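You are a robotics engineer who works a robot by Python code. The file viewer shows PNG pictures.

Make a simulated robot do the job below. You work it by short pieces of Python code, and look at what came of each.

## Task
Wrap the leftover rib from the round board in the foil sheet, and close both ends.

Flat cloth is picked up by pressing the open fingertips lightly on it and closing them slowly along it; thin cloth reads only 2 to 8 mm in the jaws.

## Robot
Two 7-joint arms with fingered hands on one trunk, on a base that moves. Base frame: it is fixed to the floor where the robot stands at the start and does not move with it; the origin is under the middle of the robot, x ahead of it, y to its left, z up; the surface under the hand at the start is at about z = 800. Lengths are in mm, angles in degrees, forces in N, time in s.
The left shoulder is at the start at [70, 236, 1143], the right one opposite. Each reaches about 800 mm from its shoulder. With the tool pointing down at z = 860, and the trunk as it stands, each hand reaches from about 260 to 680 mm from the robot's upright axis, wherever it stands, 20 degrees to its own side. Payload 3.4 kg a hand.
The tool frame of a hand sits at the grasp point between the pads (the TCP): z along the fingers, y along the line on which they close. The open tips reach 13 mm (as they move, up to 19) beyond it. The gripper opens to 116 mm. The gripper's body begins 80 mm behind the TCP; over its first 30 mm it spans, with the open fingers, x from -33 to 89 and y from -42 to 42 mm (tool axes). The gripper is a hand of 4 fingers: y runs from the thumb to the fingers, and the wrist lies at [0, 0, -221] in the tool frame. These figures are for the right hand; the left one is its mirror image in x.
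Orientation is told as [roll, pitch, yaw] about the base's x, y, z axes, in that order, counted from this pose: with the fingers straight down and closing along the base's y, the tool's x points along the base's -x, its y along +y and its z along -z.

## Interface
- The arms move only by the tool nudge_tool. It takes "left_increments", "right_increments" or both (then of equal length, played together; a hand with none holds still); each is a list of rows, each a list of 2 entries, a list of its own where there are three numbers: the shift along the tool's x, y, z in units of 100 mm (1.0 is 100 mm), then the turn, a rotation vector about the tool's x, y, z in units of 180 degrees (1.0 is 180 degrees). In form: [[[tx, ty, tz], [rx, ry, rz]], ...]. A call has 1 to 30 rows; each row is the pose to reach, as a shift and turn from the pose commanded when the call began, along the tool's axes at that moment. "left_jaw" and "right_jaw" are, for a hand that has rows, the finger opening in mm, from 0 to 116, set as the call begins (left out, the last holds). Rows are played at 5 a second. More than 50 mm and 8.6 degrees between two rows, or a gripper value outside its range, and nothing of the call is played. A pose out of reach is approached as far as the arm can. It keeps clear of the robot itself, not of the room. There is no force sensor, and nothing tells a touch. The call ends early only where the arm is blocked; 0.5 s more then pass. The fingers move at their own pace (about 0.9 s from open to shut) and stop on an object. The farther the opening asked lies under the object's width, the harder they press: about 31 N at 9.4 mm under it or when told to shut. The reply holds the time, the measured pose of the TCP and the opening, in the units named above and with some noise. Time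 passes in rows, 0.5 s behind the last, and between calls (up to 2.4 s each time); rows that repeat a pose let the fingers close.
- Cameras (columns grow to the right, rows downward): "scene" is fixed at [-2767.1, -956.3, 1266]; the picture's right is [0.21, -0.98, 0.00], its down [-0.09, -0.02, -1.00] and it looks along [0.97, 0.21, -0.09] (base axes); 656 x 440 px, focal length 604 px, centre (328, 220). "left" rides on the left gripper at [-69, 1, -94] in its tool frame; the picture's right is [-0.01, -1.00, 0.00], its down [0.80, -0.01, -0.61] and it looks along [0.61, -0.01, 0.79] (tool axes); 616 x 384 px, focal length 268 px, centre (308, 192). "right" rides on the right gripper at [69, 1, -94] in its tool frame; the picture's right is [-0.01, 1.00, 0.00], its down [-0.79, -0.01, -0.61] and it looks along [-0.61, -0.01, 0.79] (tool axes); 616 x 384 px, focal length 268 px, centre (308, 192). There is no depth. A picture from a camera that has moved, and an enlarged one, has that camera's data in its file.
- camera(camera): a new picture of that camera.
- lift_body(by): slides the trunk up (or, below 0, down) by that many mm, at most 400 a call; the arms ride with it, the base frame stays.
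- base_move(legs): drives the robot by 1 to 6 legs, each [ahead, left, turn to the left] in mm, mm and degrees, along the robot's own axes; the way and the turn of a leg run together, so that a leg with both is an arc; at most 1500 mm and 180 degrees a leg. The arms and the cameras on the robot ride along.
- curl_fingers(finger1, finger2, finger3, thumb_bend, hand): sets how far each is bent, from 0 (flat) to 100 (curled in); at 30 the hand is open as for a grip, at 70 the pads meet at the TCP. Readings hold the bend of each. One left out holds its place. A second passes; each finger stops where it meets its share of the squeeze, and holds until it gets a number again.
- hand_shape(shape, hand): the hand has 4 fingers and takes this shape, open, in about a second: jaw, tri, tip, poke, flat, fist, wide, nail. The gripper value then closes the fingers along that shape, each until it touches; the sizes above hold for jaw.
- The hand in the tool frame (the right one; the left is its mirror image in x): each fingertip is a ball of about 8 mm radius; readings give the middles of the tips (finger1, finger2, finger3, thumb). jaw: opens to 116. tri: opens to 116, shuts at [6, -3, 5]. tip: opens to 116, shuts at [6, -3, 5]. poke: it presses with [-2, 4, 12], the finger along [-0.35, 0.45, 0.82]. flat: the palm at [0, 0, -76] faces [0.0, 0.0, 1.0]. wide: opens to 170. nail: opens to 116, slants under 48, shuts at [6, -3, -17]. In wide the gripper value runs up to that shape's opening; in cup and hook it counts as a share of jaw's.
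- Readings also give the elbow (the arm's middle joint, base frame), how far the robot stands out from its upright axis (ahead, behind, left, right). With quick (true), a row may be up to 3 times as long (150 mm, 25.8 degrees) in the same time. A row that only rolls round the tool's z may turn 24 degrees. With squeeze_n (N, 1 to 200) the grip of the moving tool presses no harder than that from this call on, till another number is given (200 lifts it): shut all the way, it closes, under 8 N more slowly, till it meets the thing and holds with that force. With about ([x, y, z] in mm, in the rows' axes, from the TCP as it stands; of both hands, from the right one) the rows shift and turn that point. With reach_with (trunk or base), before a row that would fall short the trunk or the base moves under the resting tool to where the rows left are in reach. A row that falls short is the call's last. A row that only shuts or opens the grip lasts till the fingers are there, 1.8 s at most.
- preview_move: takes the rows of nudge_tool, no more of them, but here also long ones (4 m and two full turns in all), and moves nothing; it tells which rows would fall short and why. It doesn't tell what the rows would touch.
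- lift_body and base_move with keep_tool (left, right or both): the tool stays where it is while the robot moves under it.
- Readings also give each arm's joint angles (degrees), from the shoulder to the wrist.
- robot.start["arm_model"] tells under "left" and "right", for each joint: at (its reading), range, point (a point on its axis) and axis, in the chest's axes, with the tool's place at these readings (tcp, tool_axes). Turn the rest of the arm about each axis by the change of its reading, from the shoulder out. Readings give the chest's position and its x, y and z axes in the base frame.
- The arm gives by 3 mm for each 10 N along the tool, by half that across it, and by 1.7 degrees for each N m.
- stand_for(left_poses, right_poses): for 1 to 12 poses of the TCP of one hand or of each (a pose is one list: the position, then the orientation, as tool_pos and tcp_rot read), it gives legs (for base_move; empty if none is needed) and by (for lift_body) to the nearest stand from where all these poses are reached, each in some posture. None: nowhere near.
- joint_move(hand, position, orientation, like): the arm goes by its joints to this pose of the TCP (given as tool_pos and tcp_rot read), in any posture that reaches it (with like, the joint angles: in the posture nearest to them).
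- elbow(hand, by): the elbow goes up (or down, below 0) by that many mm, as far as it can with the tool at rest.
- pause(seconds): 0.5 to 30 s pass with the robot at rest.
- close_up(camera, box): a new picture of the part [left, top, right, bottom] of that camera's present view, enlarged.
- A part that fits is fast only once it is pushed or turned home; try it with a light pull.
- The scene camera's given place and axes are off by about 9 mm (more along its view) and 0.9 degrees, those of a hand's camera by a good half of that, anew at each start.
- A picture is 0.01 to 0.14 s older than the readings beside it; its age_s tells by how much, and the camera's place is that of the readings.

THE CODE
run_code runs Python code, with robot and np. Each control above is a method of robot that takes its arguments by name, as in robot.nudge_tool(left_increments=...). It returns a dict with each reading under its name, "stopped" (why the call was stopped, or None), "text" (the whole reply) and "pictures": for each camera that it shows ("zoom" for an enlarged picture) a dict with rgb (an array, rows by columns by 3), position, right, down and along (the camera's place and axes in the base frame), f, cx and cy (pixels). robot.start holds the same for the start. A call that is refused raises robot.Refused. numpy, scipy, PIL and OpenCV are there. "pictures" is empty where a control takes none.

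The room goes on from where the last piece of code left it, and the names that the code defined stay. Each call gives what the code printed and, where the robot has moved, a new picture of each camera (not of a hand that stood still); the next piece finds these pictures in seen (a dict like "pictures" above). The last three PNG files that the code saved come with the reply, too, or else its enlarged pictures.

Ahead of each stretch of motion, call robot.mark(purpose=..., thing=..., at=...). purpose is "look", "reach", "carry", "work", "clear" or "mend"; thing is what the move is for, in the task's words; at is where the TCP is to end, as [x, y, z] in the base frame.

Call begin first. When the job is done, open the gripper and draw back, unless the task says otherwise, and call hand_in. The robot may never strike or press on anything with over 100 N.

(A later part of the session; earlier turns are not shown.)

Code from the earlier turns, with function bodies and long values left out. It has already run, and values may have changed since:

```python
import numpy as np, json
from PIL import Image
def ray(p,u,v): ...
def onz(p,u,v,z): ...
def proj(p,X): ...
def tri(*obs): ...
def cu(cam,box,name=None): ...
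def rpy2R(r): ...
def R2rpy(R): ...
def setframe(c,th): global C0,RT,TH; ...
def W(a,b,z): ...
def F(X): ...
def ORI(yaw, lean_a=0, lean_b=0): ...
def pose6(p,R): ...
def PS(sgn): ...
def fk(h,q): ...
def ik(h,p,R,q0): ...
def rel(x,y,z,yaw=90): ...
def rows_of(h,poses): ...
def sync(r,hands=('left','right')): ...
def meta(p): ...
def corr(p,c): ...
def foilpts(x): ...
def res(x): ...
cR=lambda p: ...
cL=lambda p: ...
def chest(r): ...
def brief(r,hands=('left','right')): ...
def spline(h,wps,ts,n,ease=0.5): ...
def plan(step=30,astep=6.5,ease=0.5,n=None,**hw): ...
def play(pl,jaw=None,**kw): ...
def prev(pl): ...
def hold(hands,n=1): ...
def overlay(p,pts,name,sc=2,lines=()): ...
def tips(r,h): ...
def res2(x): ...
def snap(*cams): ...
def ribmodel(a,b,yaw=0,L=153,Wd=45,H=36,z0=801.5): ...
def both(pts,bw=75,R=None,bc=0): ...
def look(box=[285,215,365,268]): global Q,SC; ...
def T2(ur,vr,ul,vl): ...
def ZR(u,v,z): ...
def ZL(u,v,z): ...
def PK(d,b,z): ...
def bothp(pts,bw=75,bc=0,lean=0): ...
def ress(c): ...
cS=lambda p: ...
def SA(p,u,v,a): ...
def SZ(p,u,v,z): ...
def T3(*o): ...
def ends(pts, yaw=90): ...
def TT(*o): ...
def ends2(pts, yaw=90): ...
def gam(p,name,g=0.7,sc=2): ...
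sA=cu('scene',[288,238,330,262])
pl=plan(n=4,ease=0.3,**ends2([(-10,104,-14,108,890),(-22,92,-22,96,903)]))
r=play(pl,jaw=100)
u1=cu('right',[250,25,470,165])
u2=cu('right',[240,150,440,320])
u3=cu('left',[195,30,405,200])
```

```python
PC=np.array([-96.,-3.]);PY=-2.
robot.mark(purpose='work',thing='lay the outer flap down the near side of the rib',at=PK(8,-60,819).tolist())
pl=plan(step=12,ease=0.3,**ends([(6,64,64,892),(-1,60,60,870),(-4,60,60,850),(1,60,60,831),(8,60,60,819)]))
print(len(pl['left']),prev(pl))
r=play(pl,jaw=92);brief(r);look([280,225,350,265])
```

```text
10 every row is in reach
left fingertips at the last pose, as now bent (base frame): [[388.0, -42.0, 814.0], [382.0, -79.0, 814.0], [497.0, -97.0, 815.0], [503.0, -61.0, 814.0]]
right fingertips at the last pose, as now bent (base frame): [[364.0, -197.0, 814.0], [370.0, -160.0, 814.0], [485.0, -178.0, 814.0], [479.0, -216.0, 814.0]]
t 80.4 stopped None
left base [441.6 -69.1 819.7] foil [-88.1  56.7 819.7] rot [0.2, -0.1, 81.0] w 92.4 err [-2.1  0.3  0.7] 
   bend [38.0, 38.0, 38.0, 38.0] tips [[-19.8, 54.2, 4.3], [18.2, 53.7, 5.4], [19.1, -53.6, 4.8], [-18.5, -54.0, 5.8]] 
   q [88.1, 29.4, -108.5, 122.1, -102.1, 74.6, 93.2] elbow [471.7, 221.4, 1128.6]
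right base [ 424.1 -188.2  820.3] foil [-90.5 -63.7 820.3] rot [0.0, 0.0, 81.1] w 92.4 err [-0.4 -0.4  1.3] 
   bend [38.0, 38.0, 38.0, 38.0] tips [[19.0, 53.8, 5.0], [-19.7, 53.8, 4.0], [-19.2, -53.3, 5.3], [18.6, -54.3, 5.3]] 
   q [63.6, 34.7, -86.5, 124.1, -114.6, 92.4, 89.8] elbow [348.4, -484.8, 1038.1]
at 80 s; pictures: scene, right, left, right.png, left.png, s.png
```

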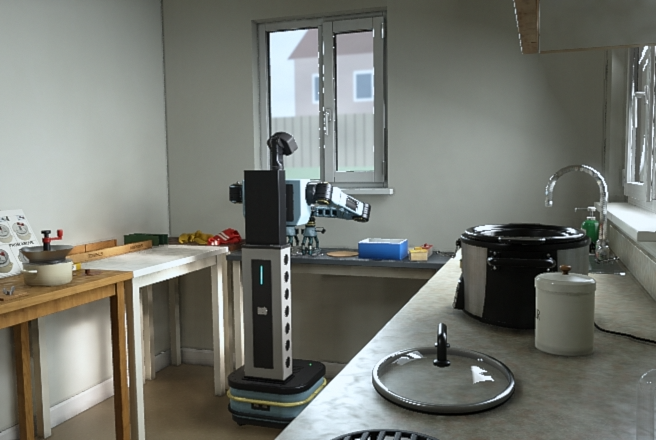

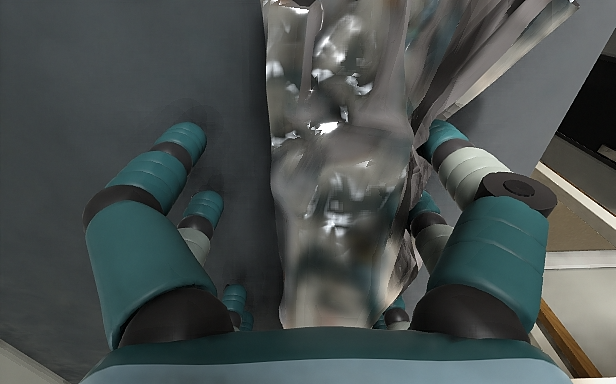

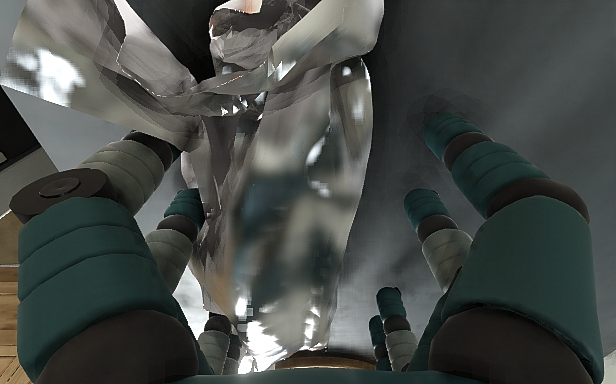

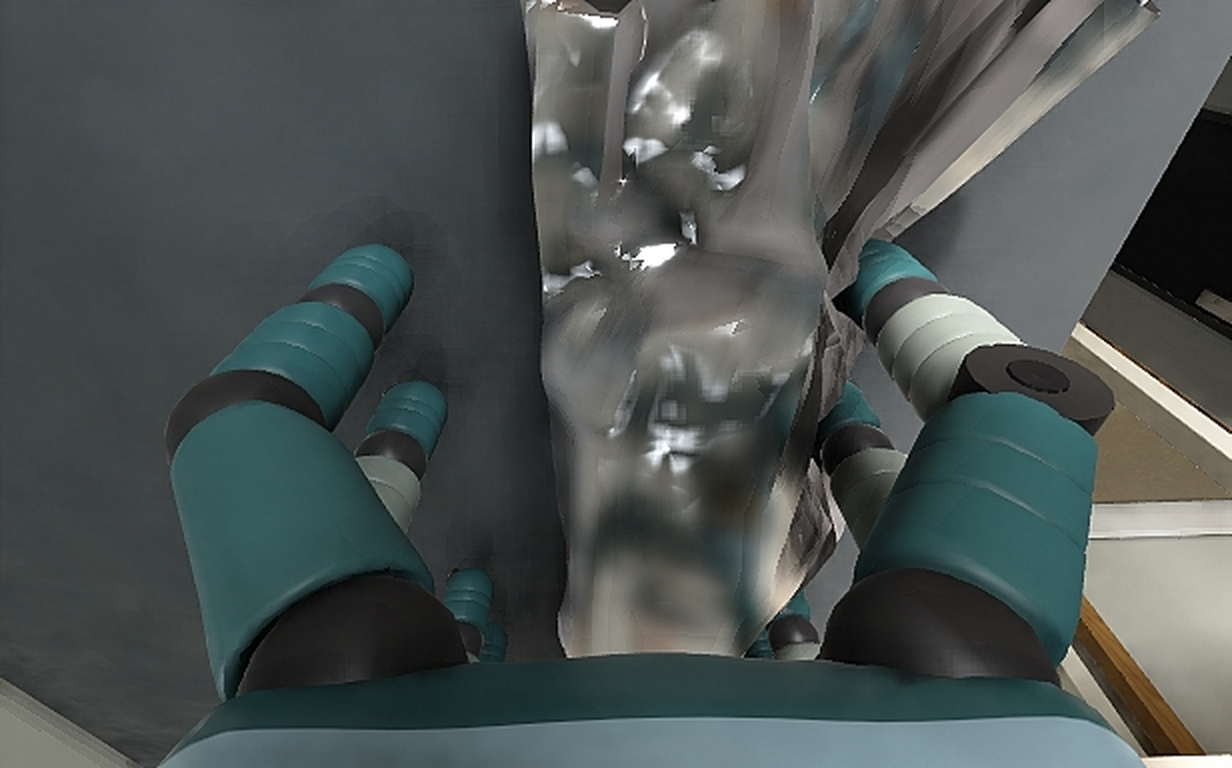

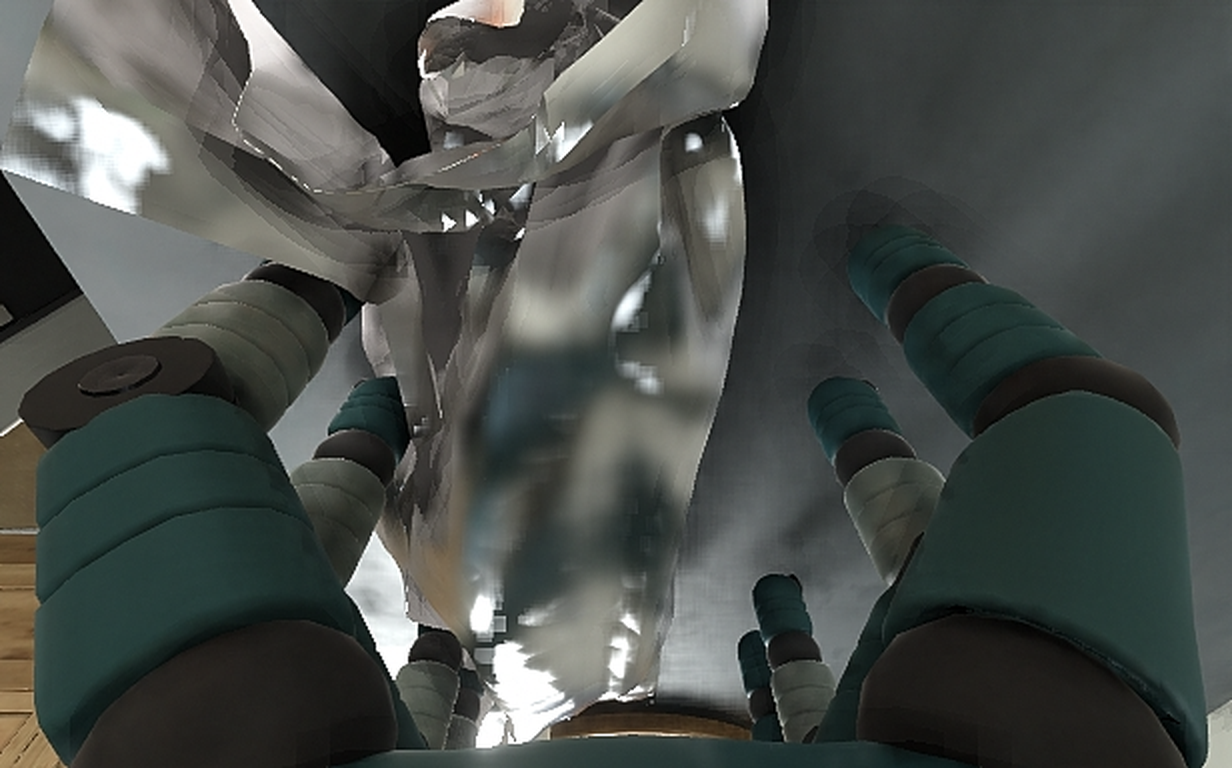

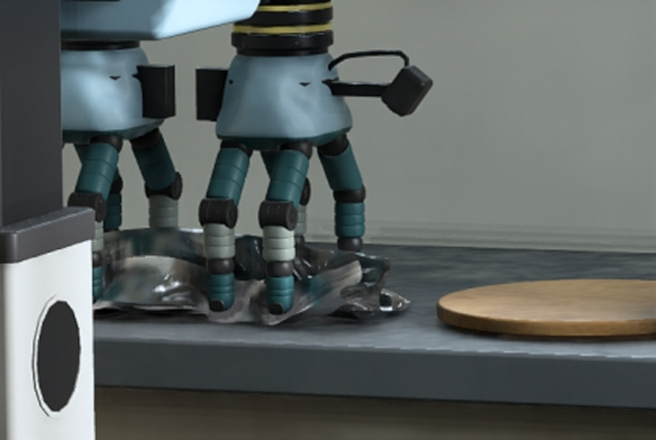

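```python
pl=plan(step=7,ease=0.2,**ends([(12,60,60,815),(19,60,60,815)]))
r=play(pl);brief(r)
robot.mark(purpose='work',thing='close both ends of the foil',at=PK(-8,-112,814).tolist())
pl=plan(step=20,ease=0.3,**ends([(8,60,60,824),(2,62,62,875),(-6,95,95,897),(-10,122,122,897)]))
r=play(pl,jaw=104);brief(r);look([280,225,350,265])
```

```text
t 81.2 stopped None
left base [452.4 -71.6 814.4] foil [-77.   55.5 814.4] rot [0.2, 0.0, 81.0] w 92.4 err [-2.2 -0.5 -0.6] 
   bend [38.0, 38.0, 38.0, 38.0] tips [[-19.8, 54.2, 4.3], [19.3, 53.8, 3.9], [19.1, -53.6, 4.8], [-18.5, -54.0, 5.8]] 
   q [87.6, 29.1, -108.5, 119.7, -101.9, 74.1, 91.1] elbow [473.5, 218.6, 1126.5]
right base [ 436.  -189.3  815.1] foil [-78.5 -63.3 815.1] rot [0.0, -0.1, 81.1] w 92.5 err [0.6 0.3 0.1] 
   bend [38.0, 38.0, 38.0, 38.0] tips [[19.0, 53.8, 5.0], [-19.7, 53.8, 4.0], [-19.2, -53.3, 5.3], [18.6, -54.3, 5.3]] 
   q [63.7, 34.3, -86.4, 121.6, -114.5, 91.5, 87.8] elbow [347.9, -481.5, 1042.0]
t 83.2 stopped None
left base [435.6  -6.  898.6] foil [-101.9  118.5  898.6] rot [0.0, 0.2, 81.1] w 103.9 err [-0.3 -0.7  1.6] 
   bend [34.0, 34.0, 34.0, 34.0] tips [[-19.7, 59.8, 3.8], [19.4, 60.9, 4.7], [18.2, -60.3, 4.6], [-18.3, -60.2, 4.2]] 
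   q [98.2, 47.0, -102.7, 136.6, -91.1, 81.3, 87.6] elbow [441.3, 296.6, 1168.2]
right base [ 398.  -247.8  896.1] foil [-108.9 -126.1  896.1] rot [-0.1, -0.1, 81.1] w 104.2 err [ 1.1 -1.7 -0.9] 
   bend [34.0, 34.0, 34.0, 34.0] tips [[18.6, 60.1, 5.6], [-18.8, 60.0, 4.3], [-19.7, -60.0, 4.9], [19.1, -60.3, 4.6]] 
   q [68.2, 49.4, -75.4, 138.7, -101.2, 98.8, 88.1] elbow [310.9, -536.9, 1077.6]
at 83 s; pictures: scene, right, left, right.png, left.png, s.png
```

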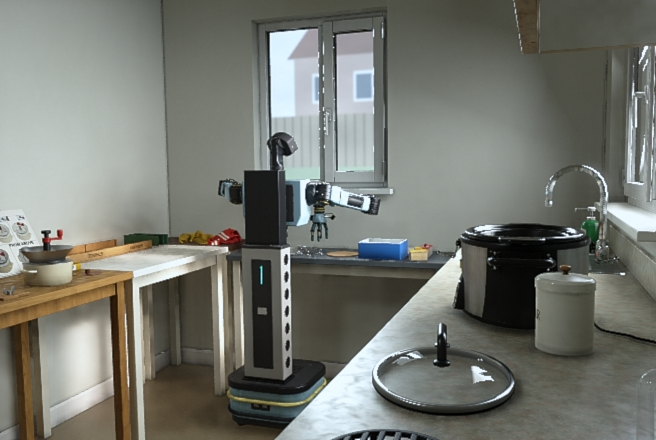

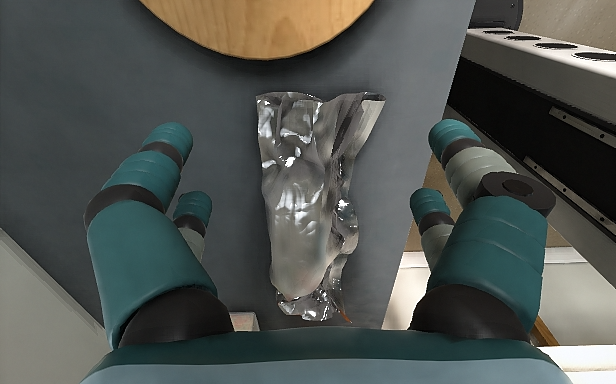

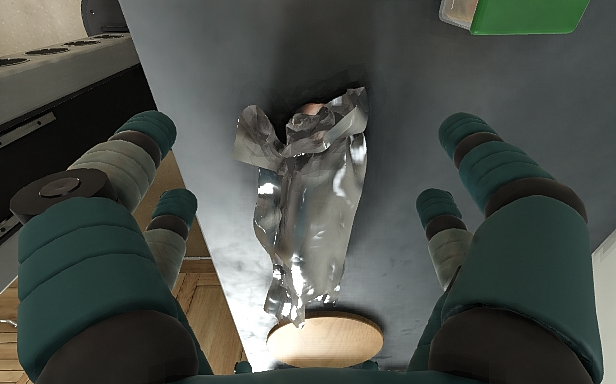

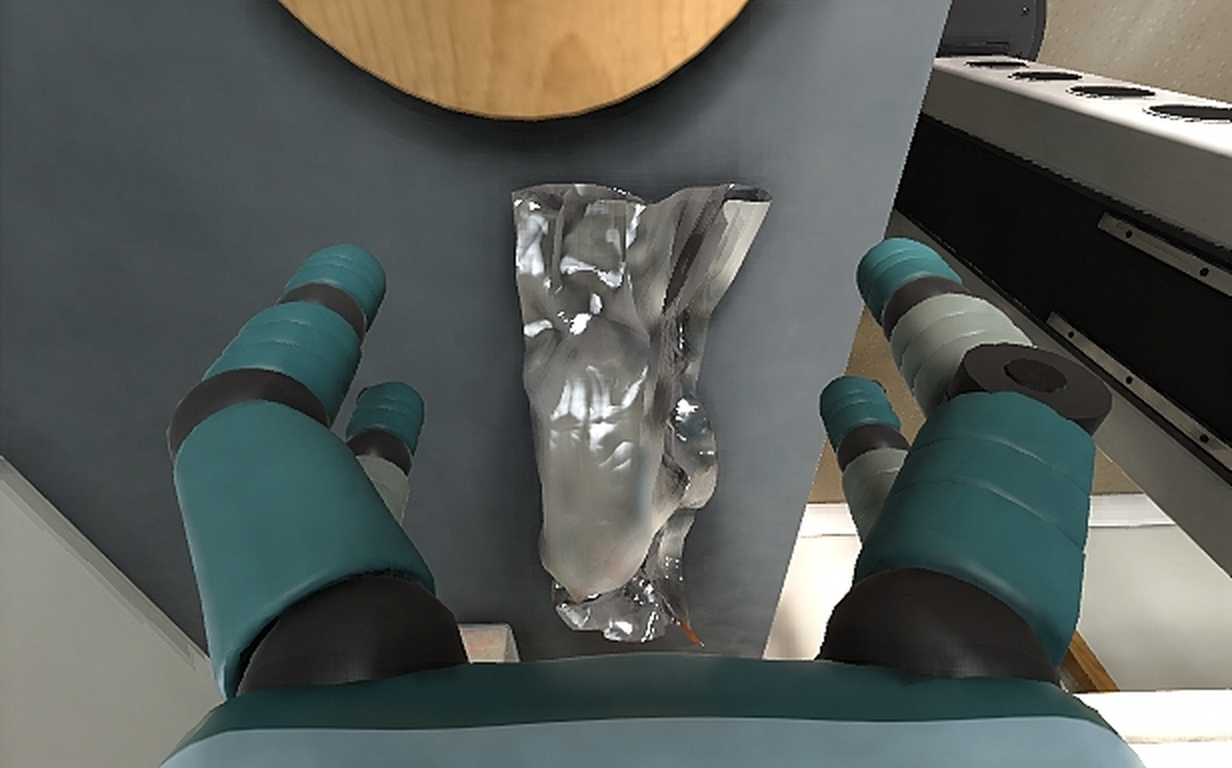

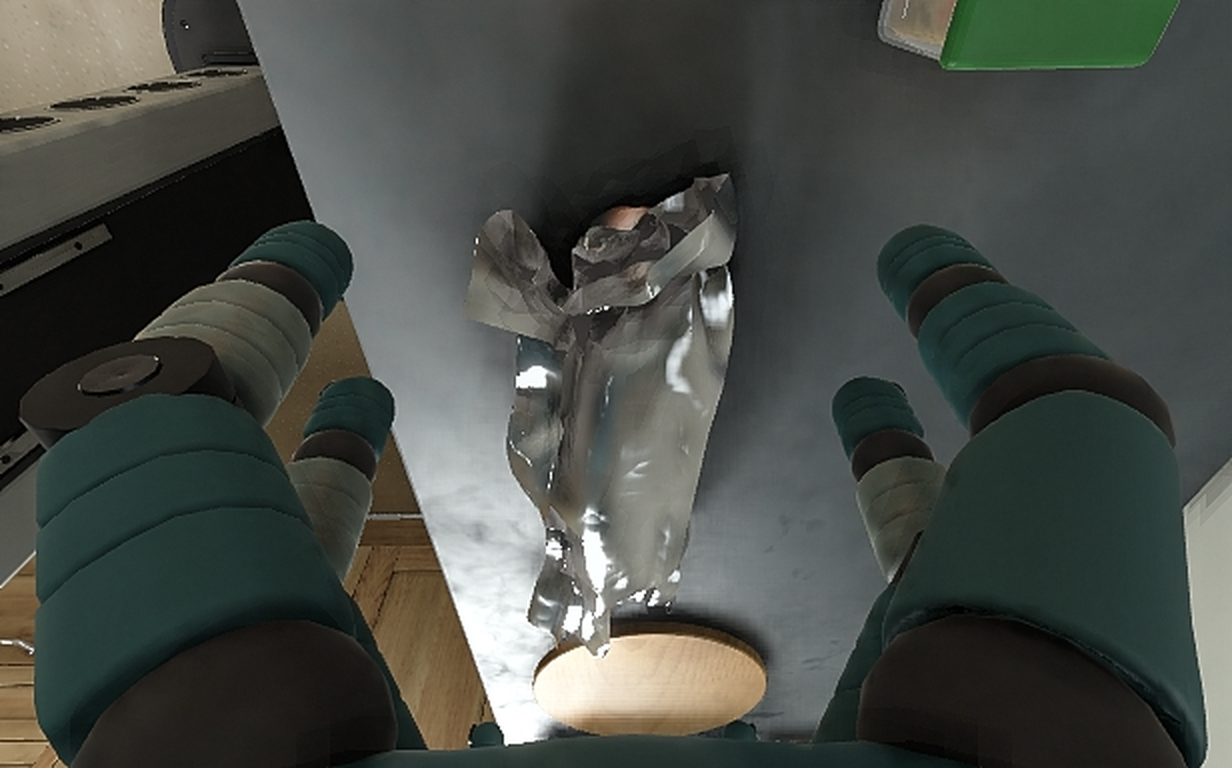

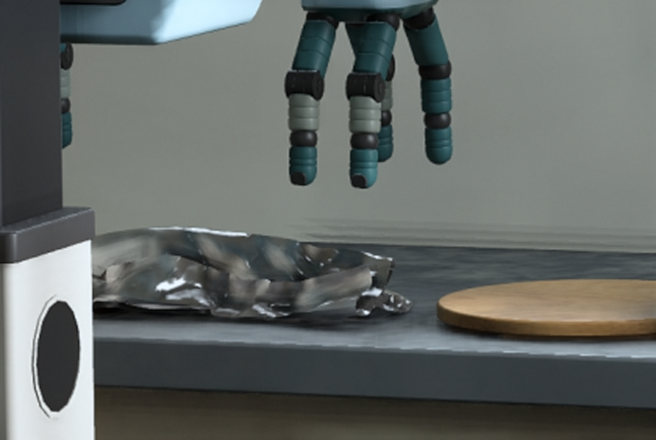

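```python
u1=cu('right',[240,80,400,200]);gam(u1,'u1.png',0.7)
u2=cu('right',[255,265,375,335]);gam(u2,'u2.png',0.7)
u3=cu('left',[220,75,385,200]);gam(u3,'u3.png',0.6)
print('left wing tip',T3(('r',703,644),('l',467,316)),T3(('r',703,644),('l',505,210)))
print('collar',T3(('r',640,640),('l',575,310)),T3(('r',605,637),('l',650,293)),T3(('r',575,630),('l',722,212)))
print('right far corner',T3(('r',513,192),('s',410,305)),'right wing',T3(('r',771,198),('s',370,272)),T3(('r',730,186),('s',393,259)),T3(('r',730,186),('l',600,655)))
for z in (803,820,840):
    print(z,'L',[ZL(u,v,z) for u,v in [(730,175),(695,178),(620,207),(572,255),(505,210),(467,316),(735,300),(715,420)]])
    print(z,'R',[ZR(u,v,z) for u,v in [(513,192),(580,184),(645,205),(730,186),(771,198),(530,330),(585,322),(690,350),(717,460),(540,480)]])
```

```text
left wing tip (array([-148.9,  100.9,  850.4]), array([0.3, 0.3])) (array([-144.3,  127.1,  836. ]), array([8., 8.]))
collar (array([-115.1,  100.6,  847.4]), array([1.6, 1.6])) (array([-93.5, 103.8, 843.4]), array([0.1, 0.1])) (array([-72.3, 123.7, 828.7]), array([1.7, 1.7]))
right far corner (array([ -70.9, -135.3,  801.9]), array([1.6, 1.6])) right wing (array([-155.7, -141.1,  832.8]), array([1.2, 1.2])) (array([-140.9, -148.5,  838.9]), array([0.2, 0.2])) (array([-128.8, -147.5,  836.3]), array([12.4, 12.4]))
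803 L [array([-63.8, 127.1, 803. ]), array([-75.8, 126.3, 803. ]), array([-101.7,  116.7,  803. ]), array([-119.9,   98.9,  803. ]), array([-142.6,  116.4,  803. ]), array([-163.9,   73.5,  803. ]), array([-56. ,  78.5, 803. ]), array([-57.6,  14.8, 803. ])]
803 R [array([ -70.7, -137.3,  803. ]), array([ -94.9, -139.2,  803. ]), array([-118.1, -130.9,  803. ]), array([-148.5, -136.7,  803. ]), array([-163.9, -131.9,  803. ]), array([-69.3, -79.1, 803. ]), array([-93. , -82.2, 803. ]), array([-138. ,  -66.2,  803. ]), array([-155.8,    3.3,  803. ]), array([-62.6,  14.5, 803. ])]
820 L [array([-67.5, 132.1, 820. ]), array([-78.4, 131.4, 820. ]), array([-102. ,  122.7,  820. ]), array([-118.6,  106.4,  820. ]), array([-139.3,  122.3,  820. ]), array([-158.6,   83.3,  820. ]), array([-60.5,  87.9, 820. ]), array([-61.9,  29.9, 820. ])]
820 R [array([ -73.9, -142.7,  820. ]), array([ -96. , -144.5,  820. ]), array([-117.2, -136.9,  820. ]), array([-144.9, -142.2,  820. ]), array([-158.9, -137.8,  820. ]), array([-72.7, -89.7, 820. ]), array([-94.2, -92.5, 820. ]), array([-135.3,  -77.9,  820. ]), array([-151.5,  -14.5,  820. ]), array([-66.5,  -4.2, 820. ])]
840 L [array([-71.9, 138. , 840. ]), array([-81.6, 137.4, 840. ]), array([-102.4,  129.6,  840. ]), array([-117.1,  115.3,  840. ]), array([-135.4,  129.4,  840. ]), array([-152.5,   94.9,  840. ]), array([-65.7,  98.9, 840. ]), array([-67. ,  47.6, 840. ])]
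840 R [array([ -77.7, -149.1,  840. ]), array([ -97.3, -150.7,  840. ]), array([-116.1, -144. ,  840. ]), array([-140.7, -148.7,  840. ]), array([-153.1, -144.8,  840. ]), array([ -76.6, -102.1,  840. ]), array([ -95.7, -104.5,  840. ]), array([-132.2,  -91.6,  840. ]), array([-146.6,  -35.3,  840. ]), array([-71.1, -26.3, 840. ])]
at 83 s; pictures: u1.png, u2.png, u3.png
```

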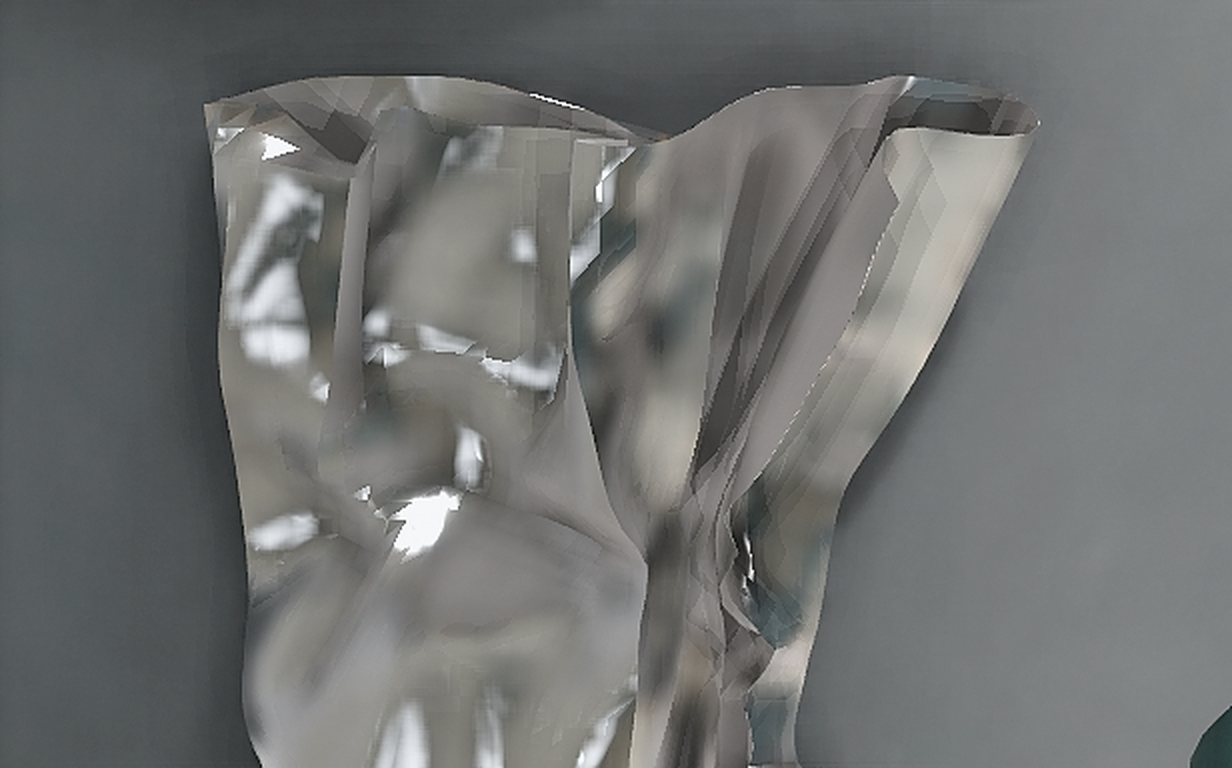

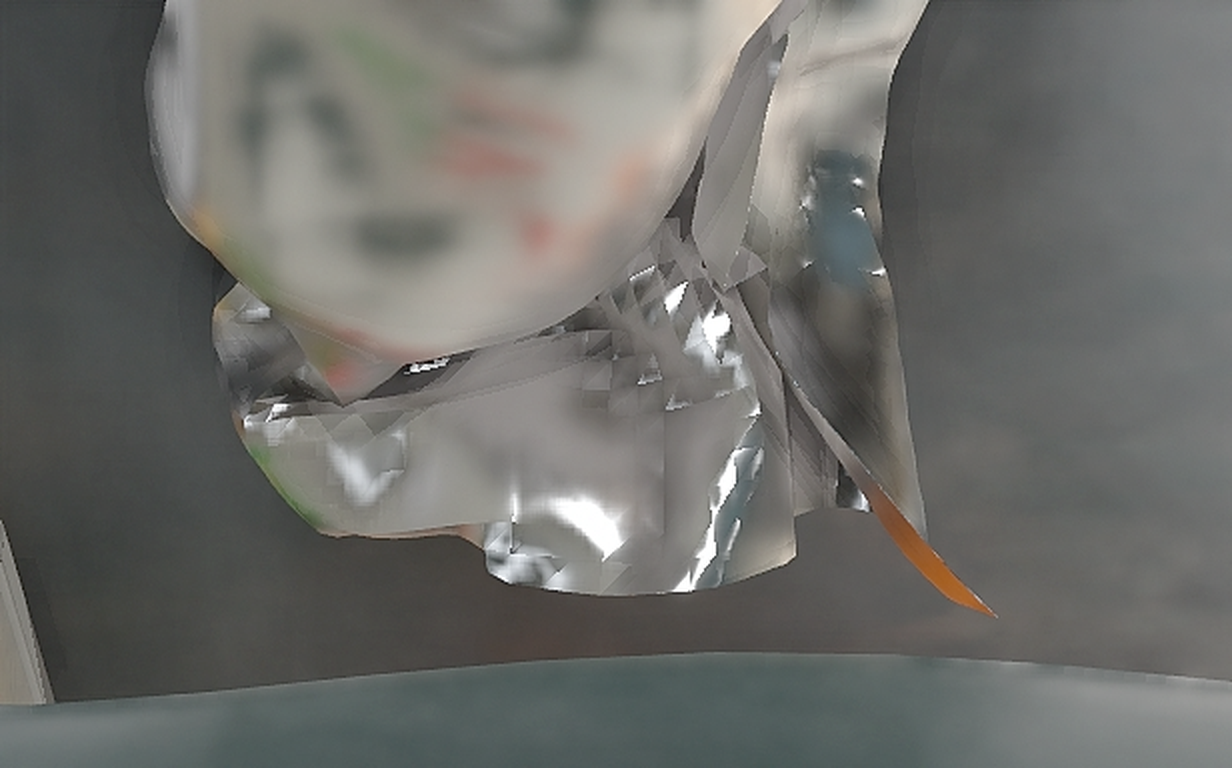

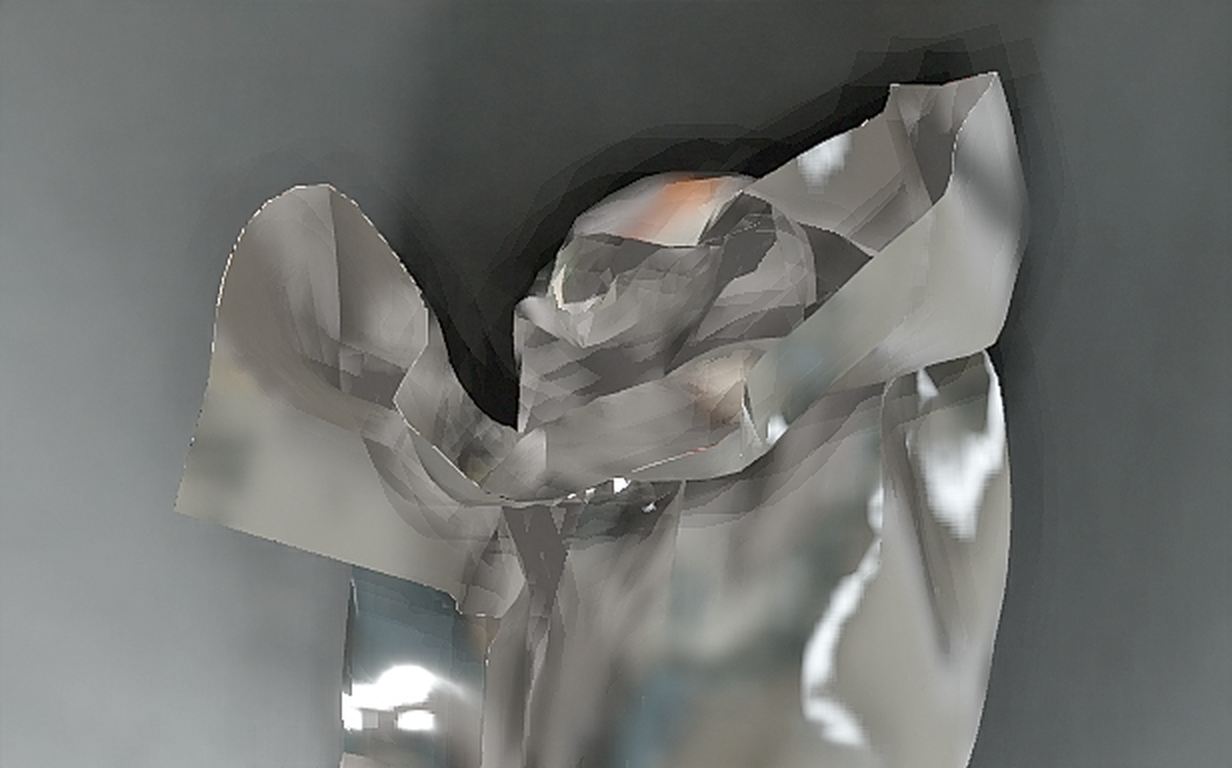

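```python
def ball(h,a,b,z,lean=0,yaw=88):
    # pose that puts the middle of the hand's two inner fingertips at (a,b,z); lean>0: wrist inward
    R=ORI(yaw,lean_b=(-lean if h=='right' else lean))
    off=np.array([-19. if h=='right' else 19.,0,5])
    return (W(a,b,z)-R@off,R)
pl=plan(step=18,ease=0.4,
  right=[ball('right',-100,-138,878,14),ball('right',-96,-148,845,26),ball('right',-96,-148,815,26)],
  left=[ball('left',-97,128,885,0),ball('left',-92,143,850,0),ball('left',-92,143,816,0)])
print(len(pl['left']),prev(pl))
r=play(pl,jaw=12);brief(r);look([280,225,350,265])
print(np.array([F(t) for t in np.r_[tips(r,'left'),tips(r,'right')]]))
```

```text
7 every row is in reach
left fingertips at the last pose, as now bent (base frame): [[394.0, 64.0, 817.0], [387.0, 27.0, 817.0], [507.0, 7.0, 817.0], [512.0, 44.0, 816.0]]
right fingertips at the last pose, as now bent (base frame): [[343.0, -295.0, 831.0], [349.0, -261.0, 815.0], [467.0, -281.0, 816.0], [462.0, -314.0, 833.0]]
t 85.2 stopped None
left base [449.7  36.4 820. ] foil [-93.3 162.3 820. ] rot [0.0, 0.1, 81.1] w 13.1 err [-1.9  0.6 -1. ] 
   bend [68.0, 68.0, 68.0, 66.0] tips [[-18.5, 10.4, 2.7], [19.4, 12.1, 2.8], [18.6, -11.4, 2.8], [-18.4, -11.2, 4.0]] 
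   q [89.6, 54.4, -112.2, 134.0, -106.3, 74.2, 80.5] elbow [417.5, 325.1, 1135.9]
right base [ 405.2 -286.1  826.2] foil [ -97.  -163.2  826.2] rot [-1.0, 26.2, 80.6] w 12.9 err [-0.3 -0.3 -1.6] 
   bend [67.0, 67.0, 67.0, 66.0] tips [[19.3, 13.3, 3.9], [-19.3, 13.5, 4.6], [-19.2, -13.3, 4.4], [20.5, -11.7, 3.8]] 
   q [84.3, 32.7, -108.5, 124.5, -104.8, 101.2, 96.5] elbow [374.0, -477.1, 1111.2]
[[-103.1  181.1  817.3]
 [-105.9  143.3  817.2]
 [ -82.4  143.4  817.2]
 [ -81.5  180.4  816. ]
 [-110.9 -181.8  831. ]
 [-109.8 -147.5  813.3]
 [ -83.  -148.3  814. ]
 [ -86.  -183.6  832. ]]
at 85 s; pictures: scene, right, left, right.png, left.png, s.png
```

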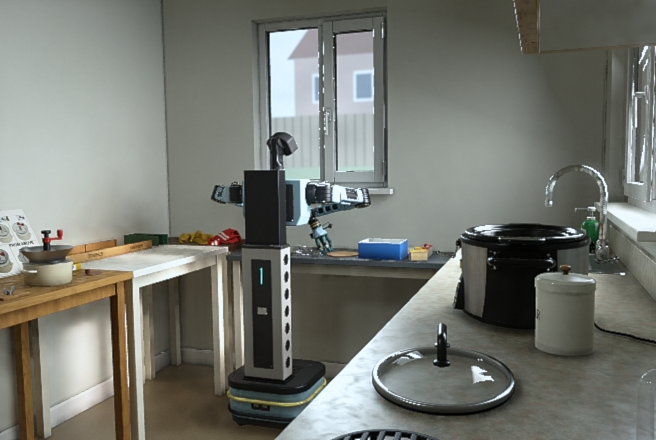

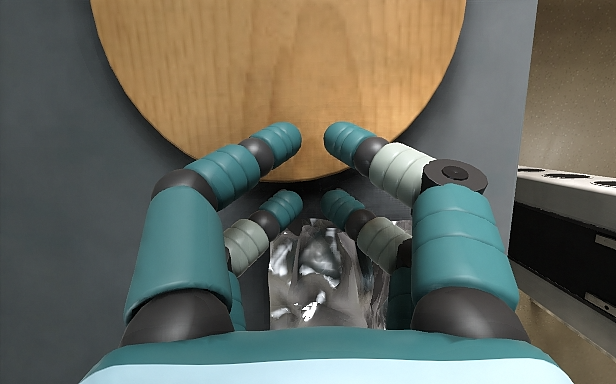

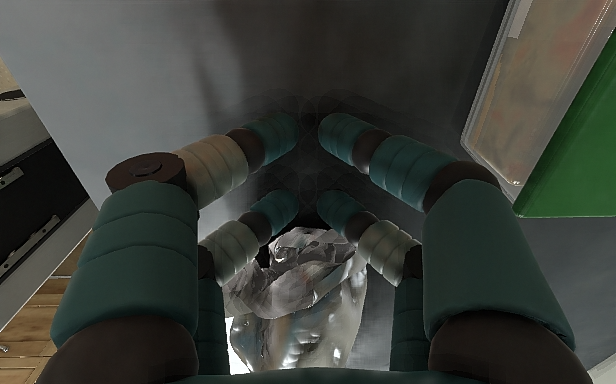

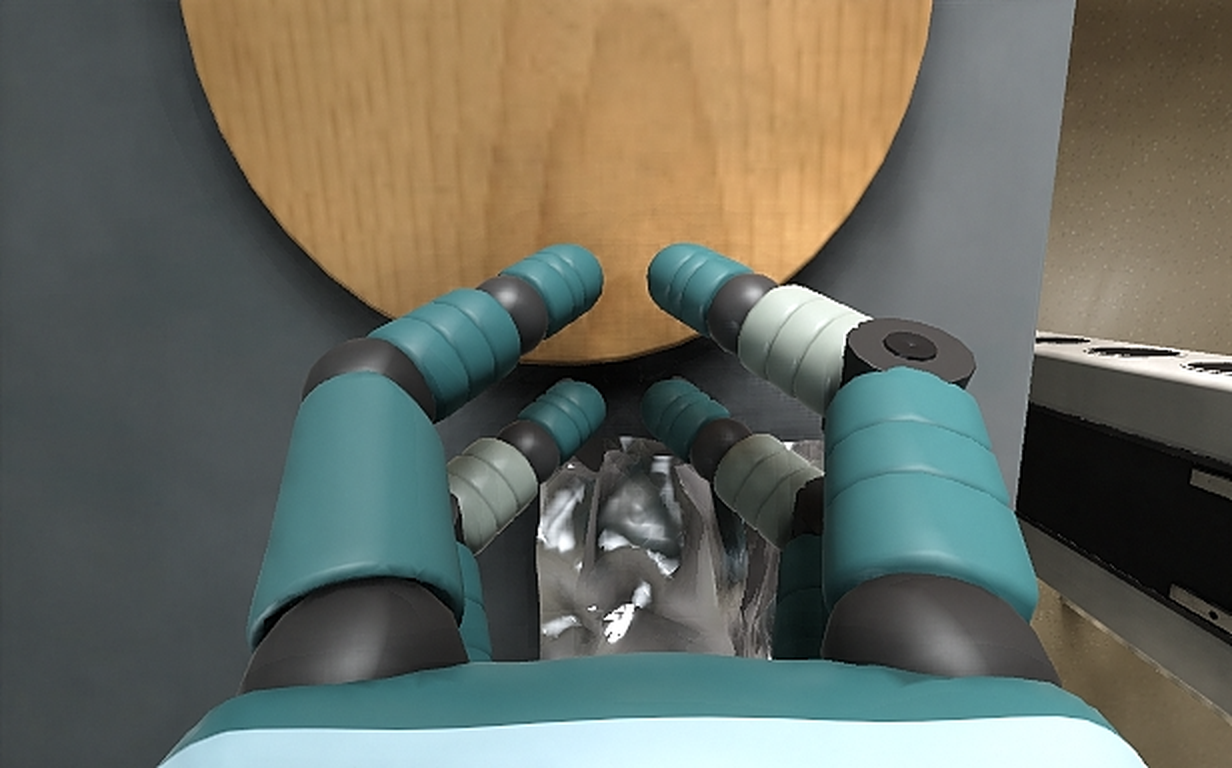

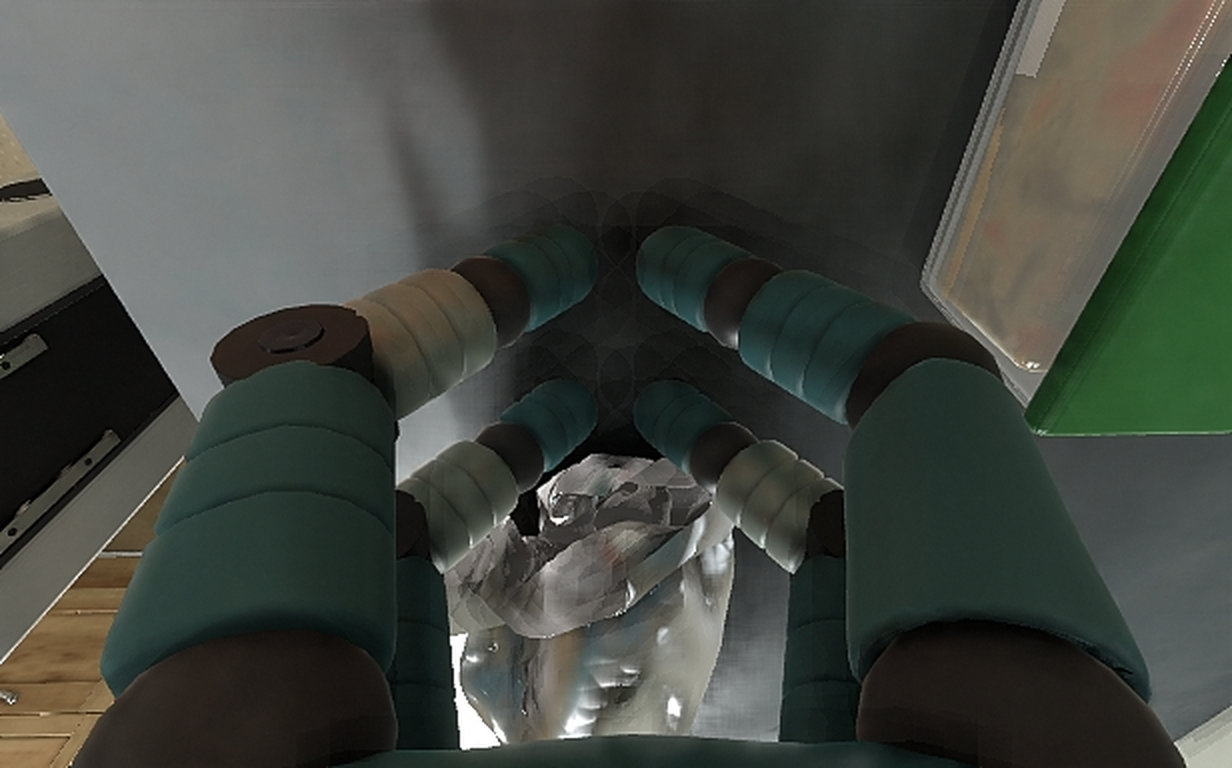

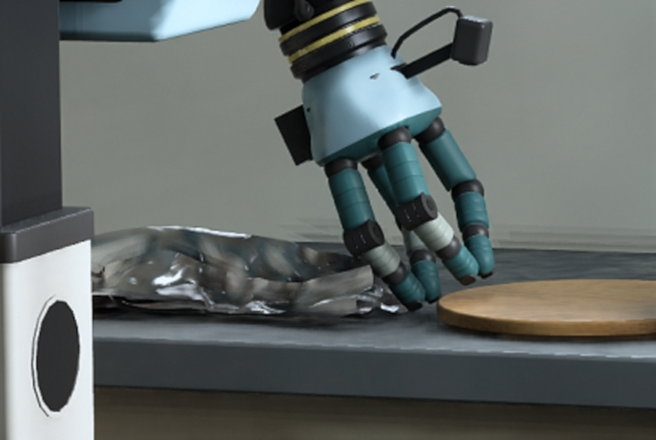

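```python
pl=plan(step=7,astep=3,ease=0.3,
  right=[ball('right',-96,-146,808,26),ball('right',-96,-125,808,22),ball('right',-96,-102,808,12)],
  left=[ball('left',-92,140,811,0),ball('left',-92,124,811,0),ball('left',-92,106,811,0)])
print(len(pl['left']),prev(pl))
r=play(pl);brief(r);look([280,225,350,265])
print(np.array([F(t) for t in np.r_[tips(r,'left'),tips(r,'right')]]))
```

```text
8 every row is in reach
left fingertips at the last pose, as now bent (base frame): [[438.0, 19.0, 813.0], [431.0, -18.0, 813.0], [455.0, -22.0, 813.0], [460.0, 15.0, 813.0]]
right fingertips at the last pose, as now bent (base frame): [[395.0, -260.0, 817.0], [401.0, -223.0, 809.0], [427.0, -227.0, 809.0], [420.0, -264.0, 817.0]]
t 87.5 stopped None
left base [444.6  -0.9 815.4] foil [-93.6 124.7 815.4] rot [0.0, 0.1, 81.1] w 11.5 err [-2.3  0.  -0.6] 
   bend [66.0, 66.0, 66.0, 66.0] tips [[-18.4, 13.9, 5.5], [18.7, 14.0, 4.5], [19.0, -13.5, 4.5], [-18.2, -14.0, 5.2]] 
   q [87.4, 45.5, -110.1, 130.8, -106.1, 74.9, 86.3] elbow [442.0, 291.3, 1124.2]
right base [ 411.2 -243.4  818. ] foil [ -96.4 -120.1  818. ] rot [-0.3, 12.0, 80.8] w 12.3 err [ 0.2 -0.6  1.2] 
   bend [66.0, 66.0, 66.0, 66.0] tips [[19.2, 14.2, 5.6], [-19.4, 14.1, 4.4], [-19.2, -13.3, 4.4], [18.6, -13.7, 5.0]] 
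   q [81.4, 35.6, -104.2, 125.9, -106.7, 90.8, 94.5] elbow [363.4, -490.4, 1101.8]
[[-107.   143.5  809.9]
 [-108.2  106.4  810.9]
 [ -80.7  105.3  810.9]
 [ -79.1  142.5  810.2]
 [-111.2 -139.5  816.4]
 [-109.8 -101.5  809.6]
 [ -82.4 -102.7  809.8]
 [ -83.3 -139.8  817. ]]
at 87 s; pictures: scene, right, left, right.png, left.png, s.png
```

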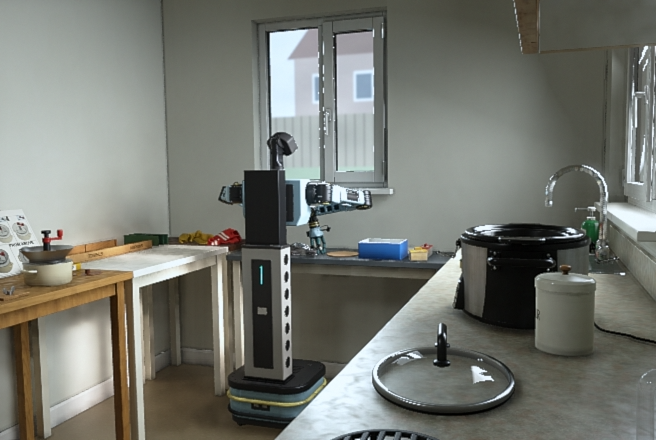

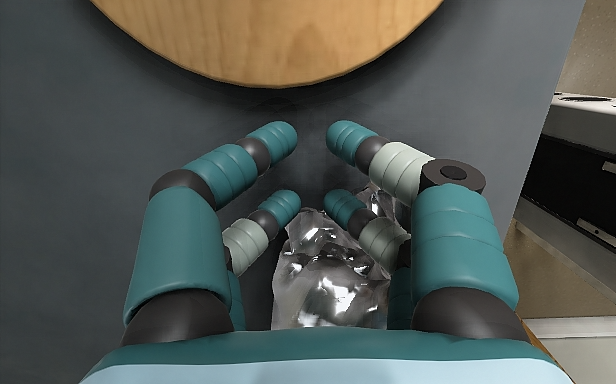

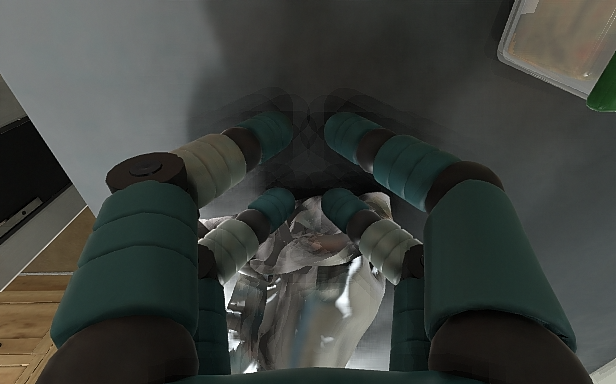

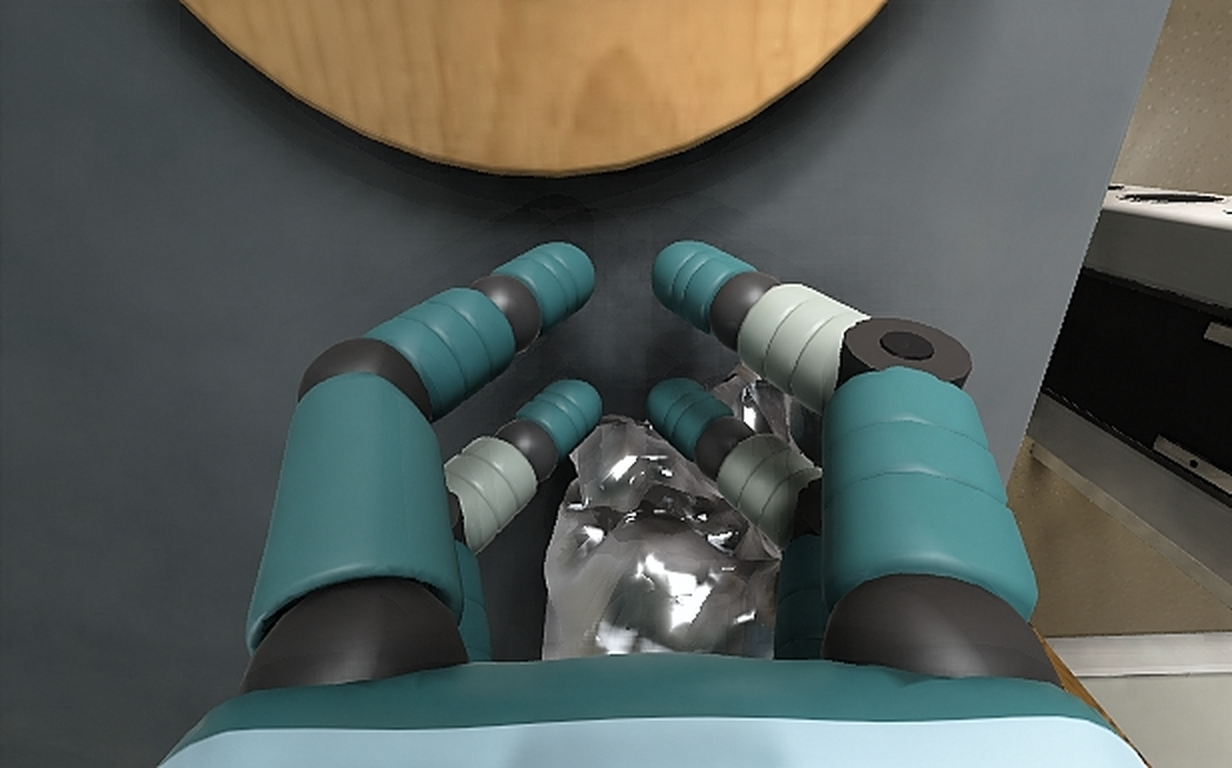

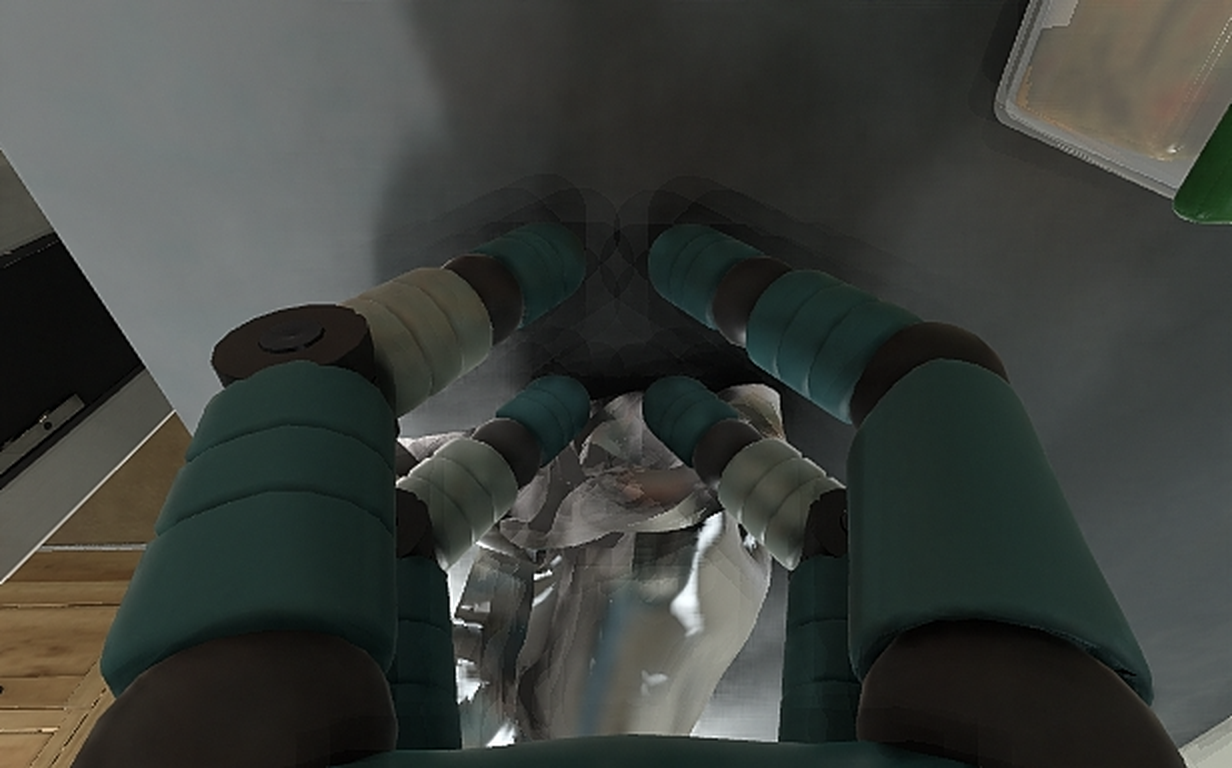

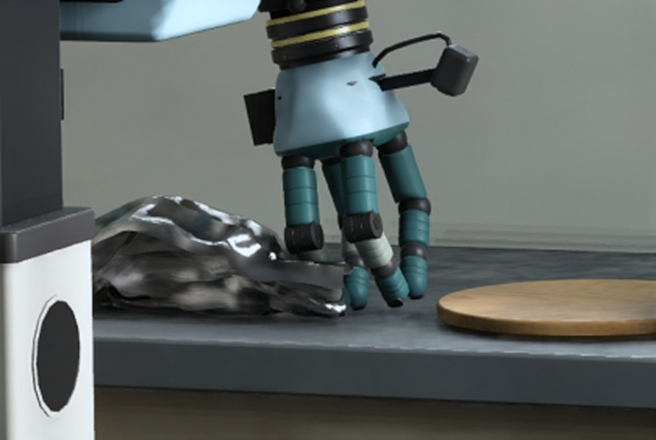

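```python
sA=cu('scene',[288,238,330,262]);gam(sA,'sA.png',0.55)
u1=cu('right',[240,170,440,335]);gam(u1,'u1.png',0.6)
u2=cu('left',[190,170,430,375]);gam(u2,'u2.png',0.55)
```

```text
at 87 s; pictures: sA.png, u1.png, u2.png
```

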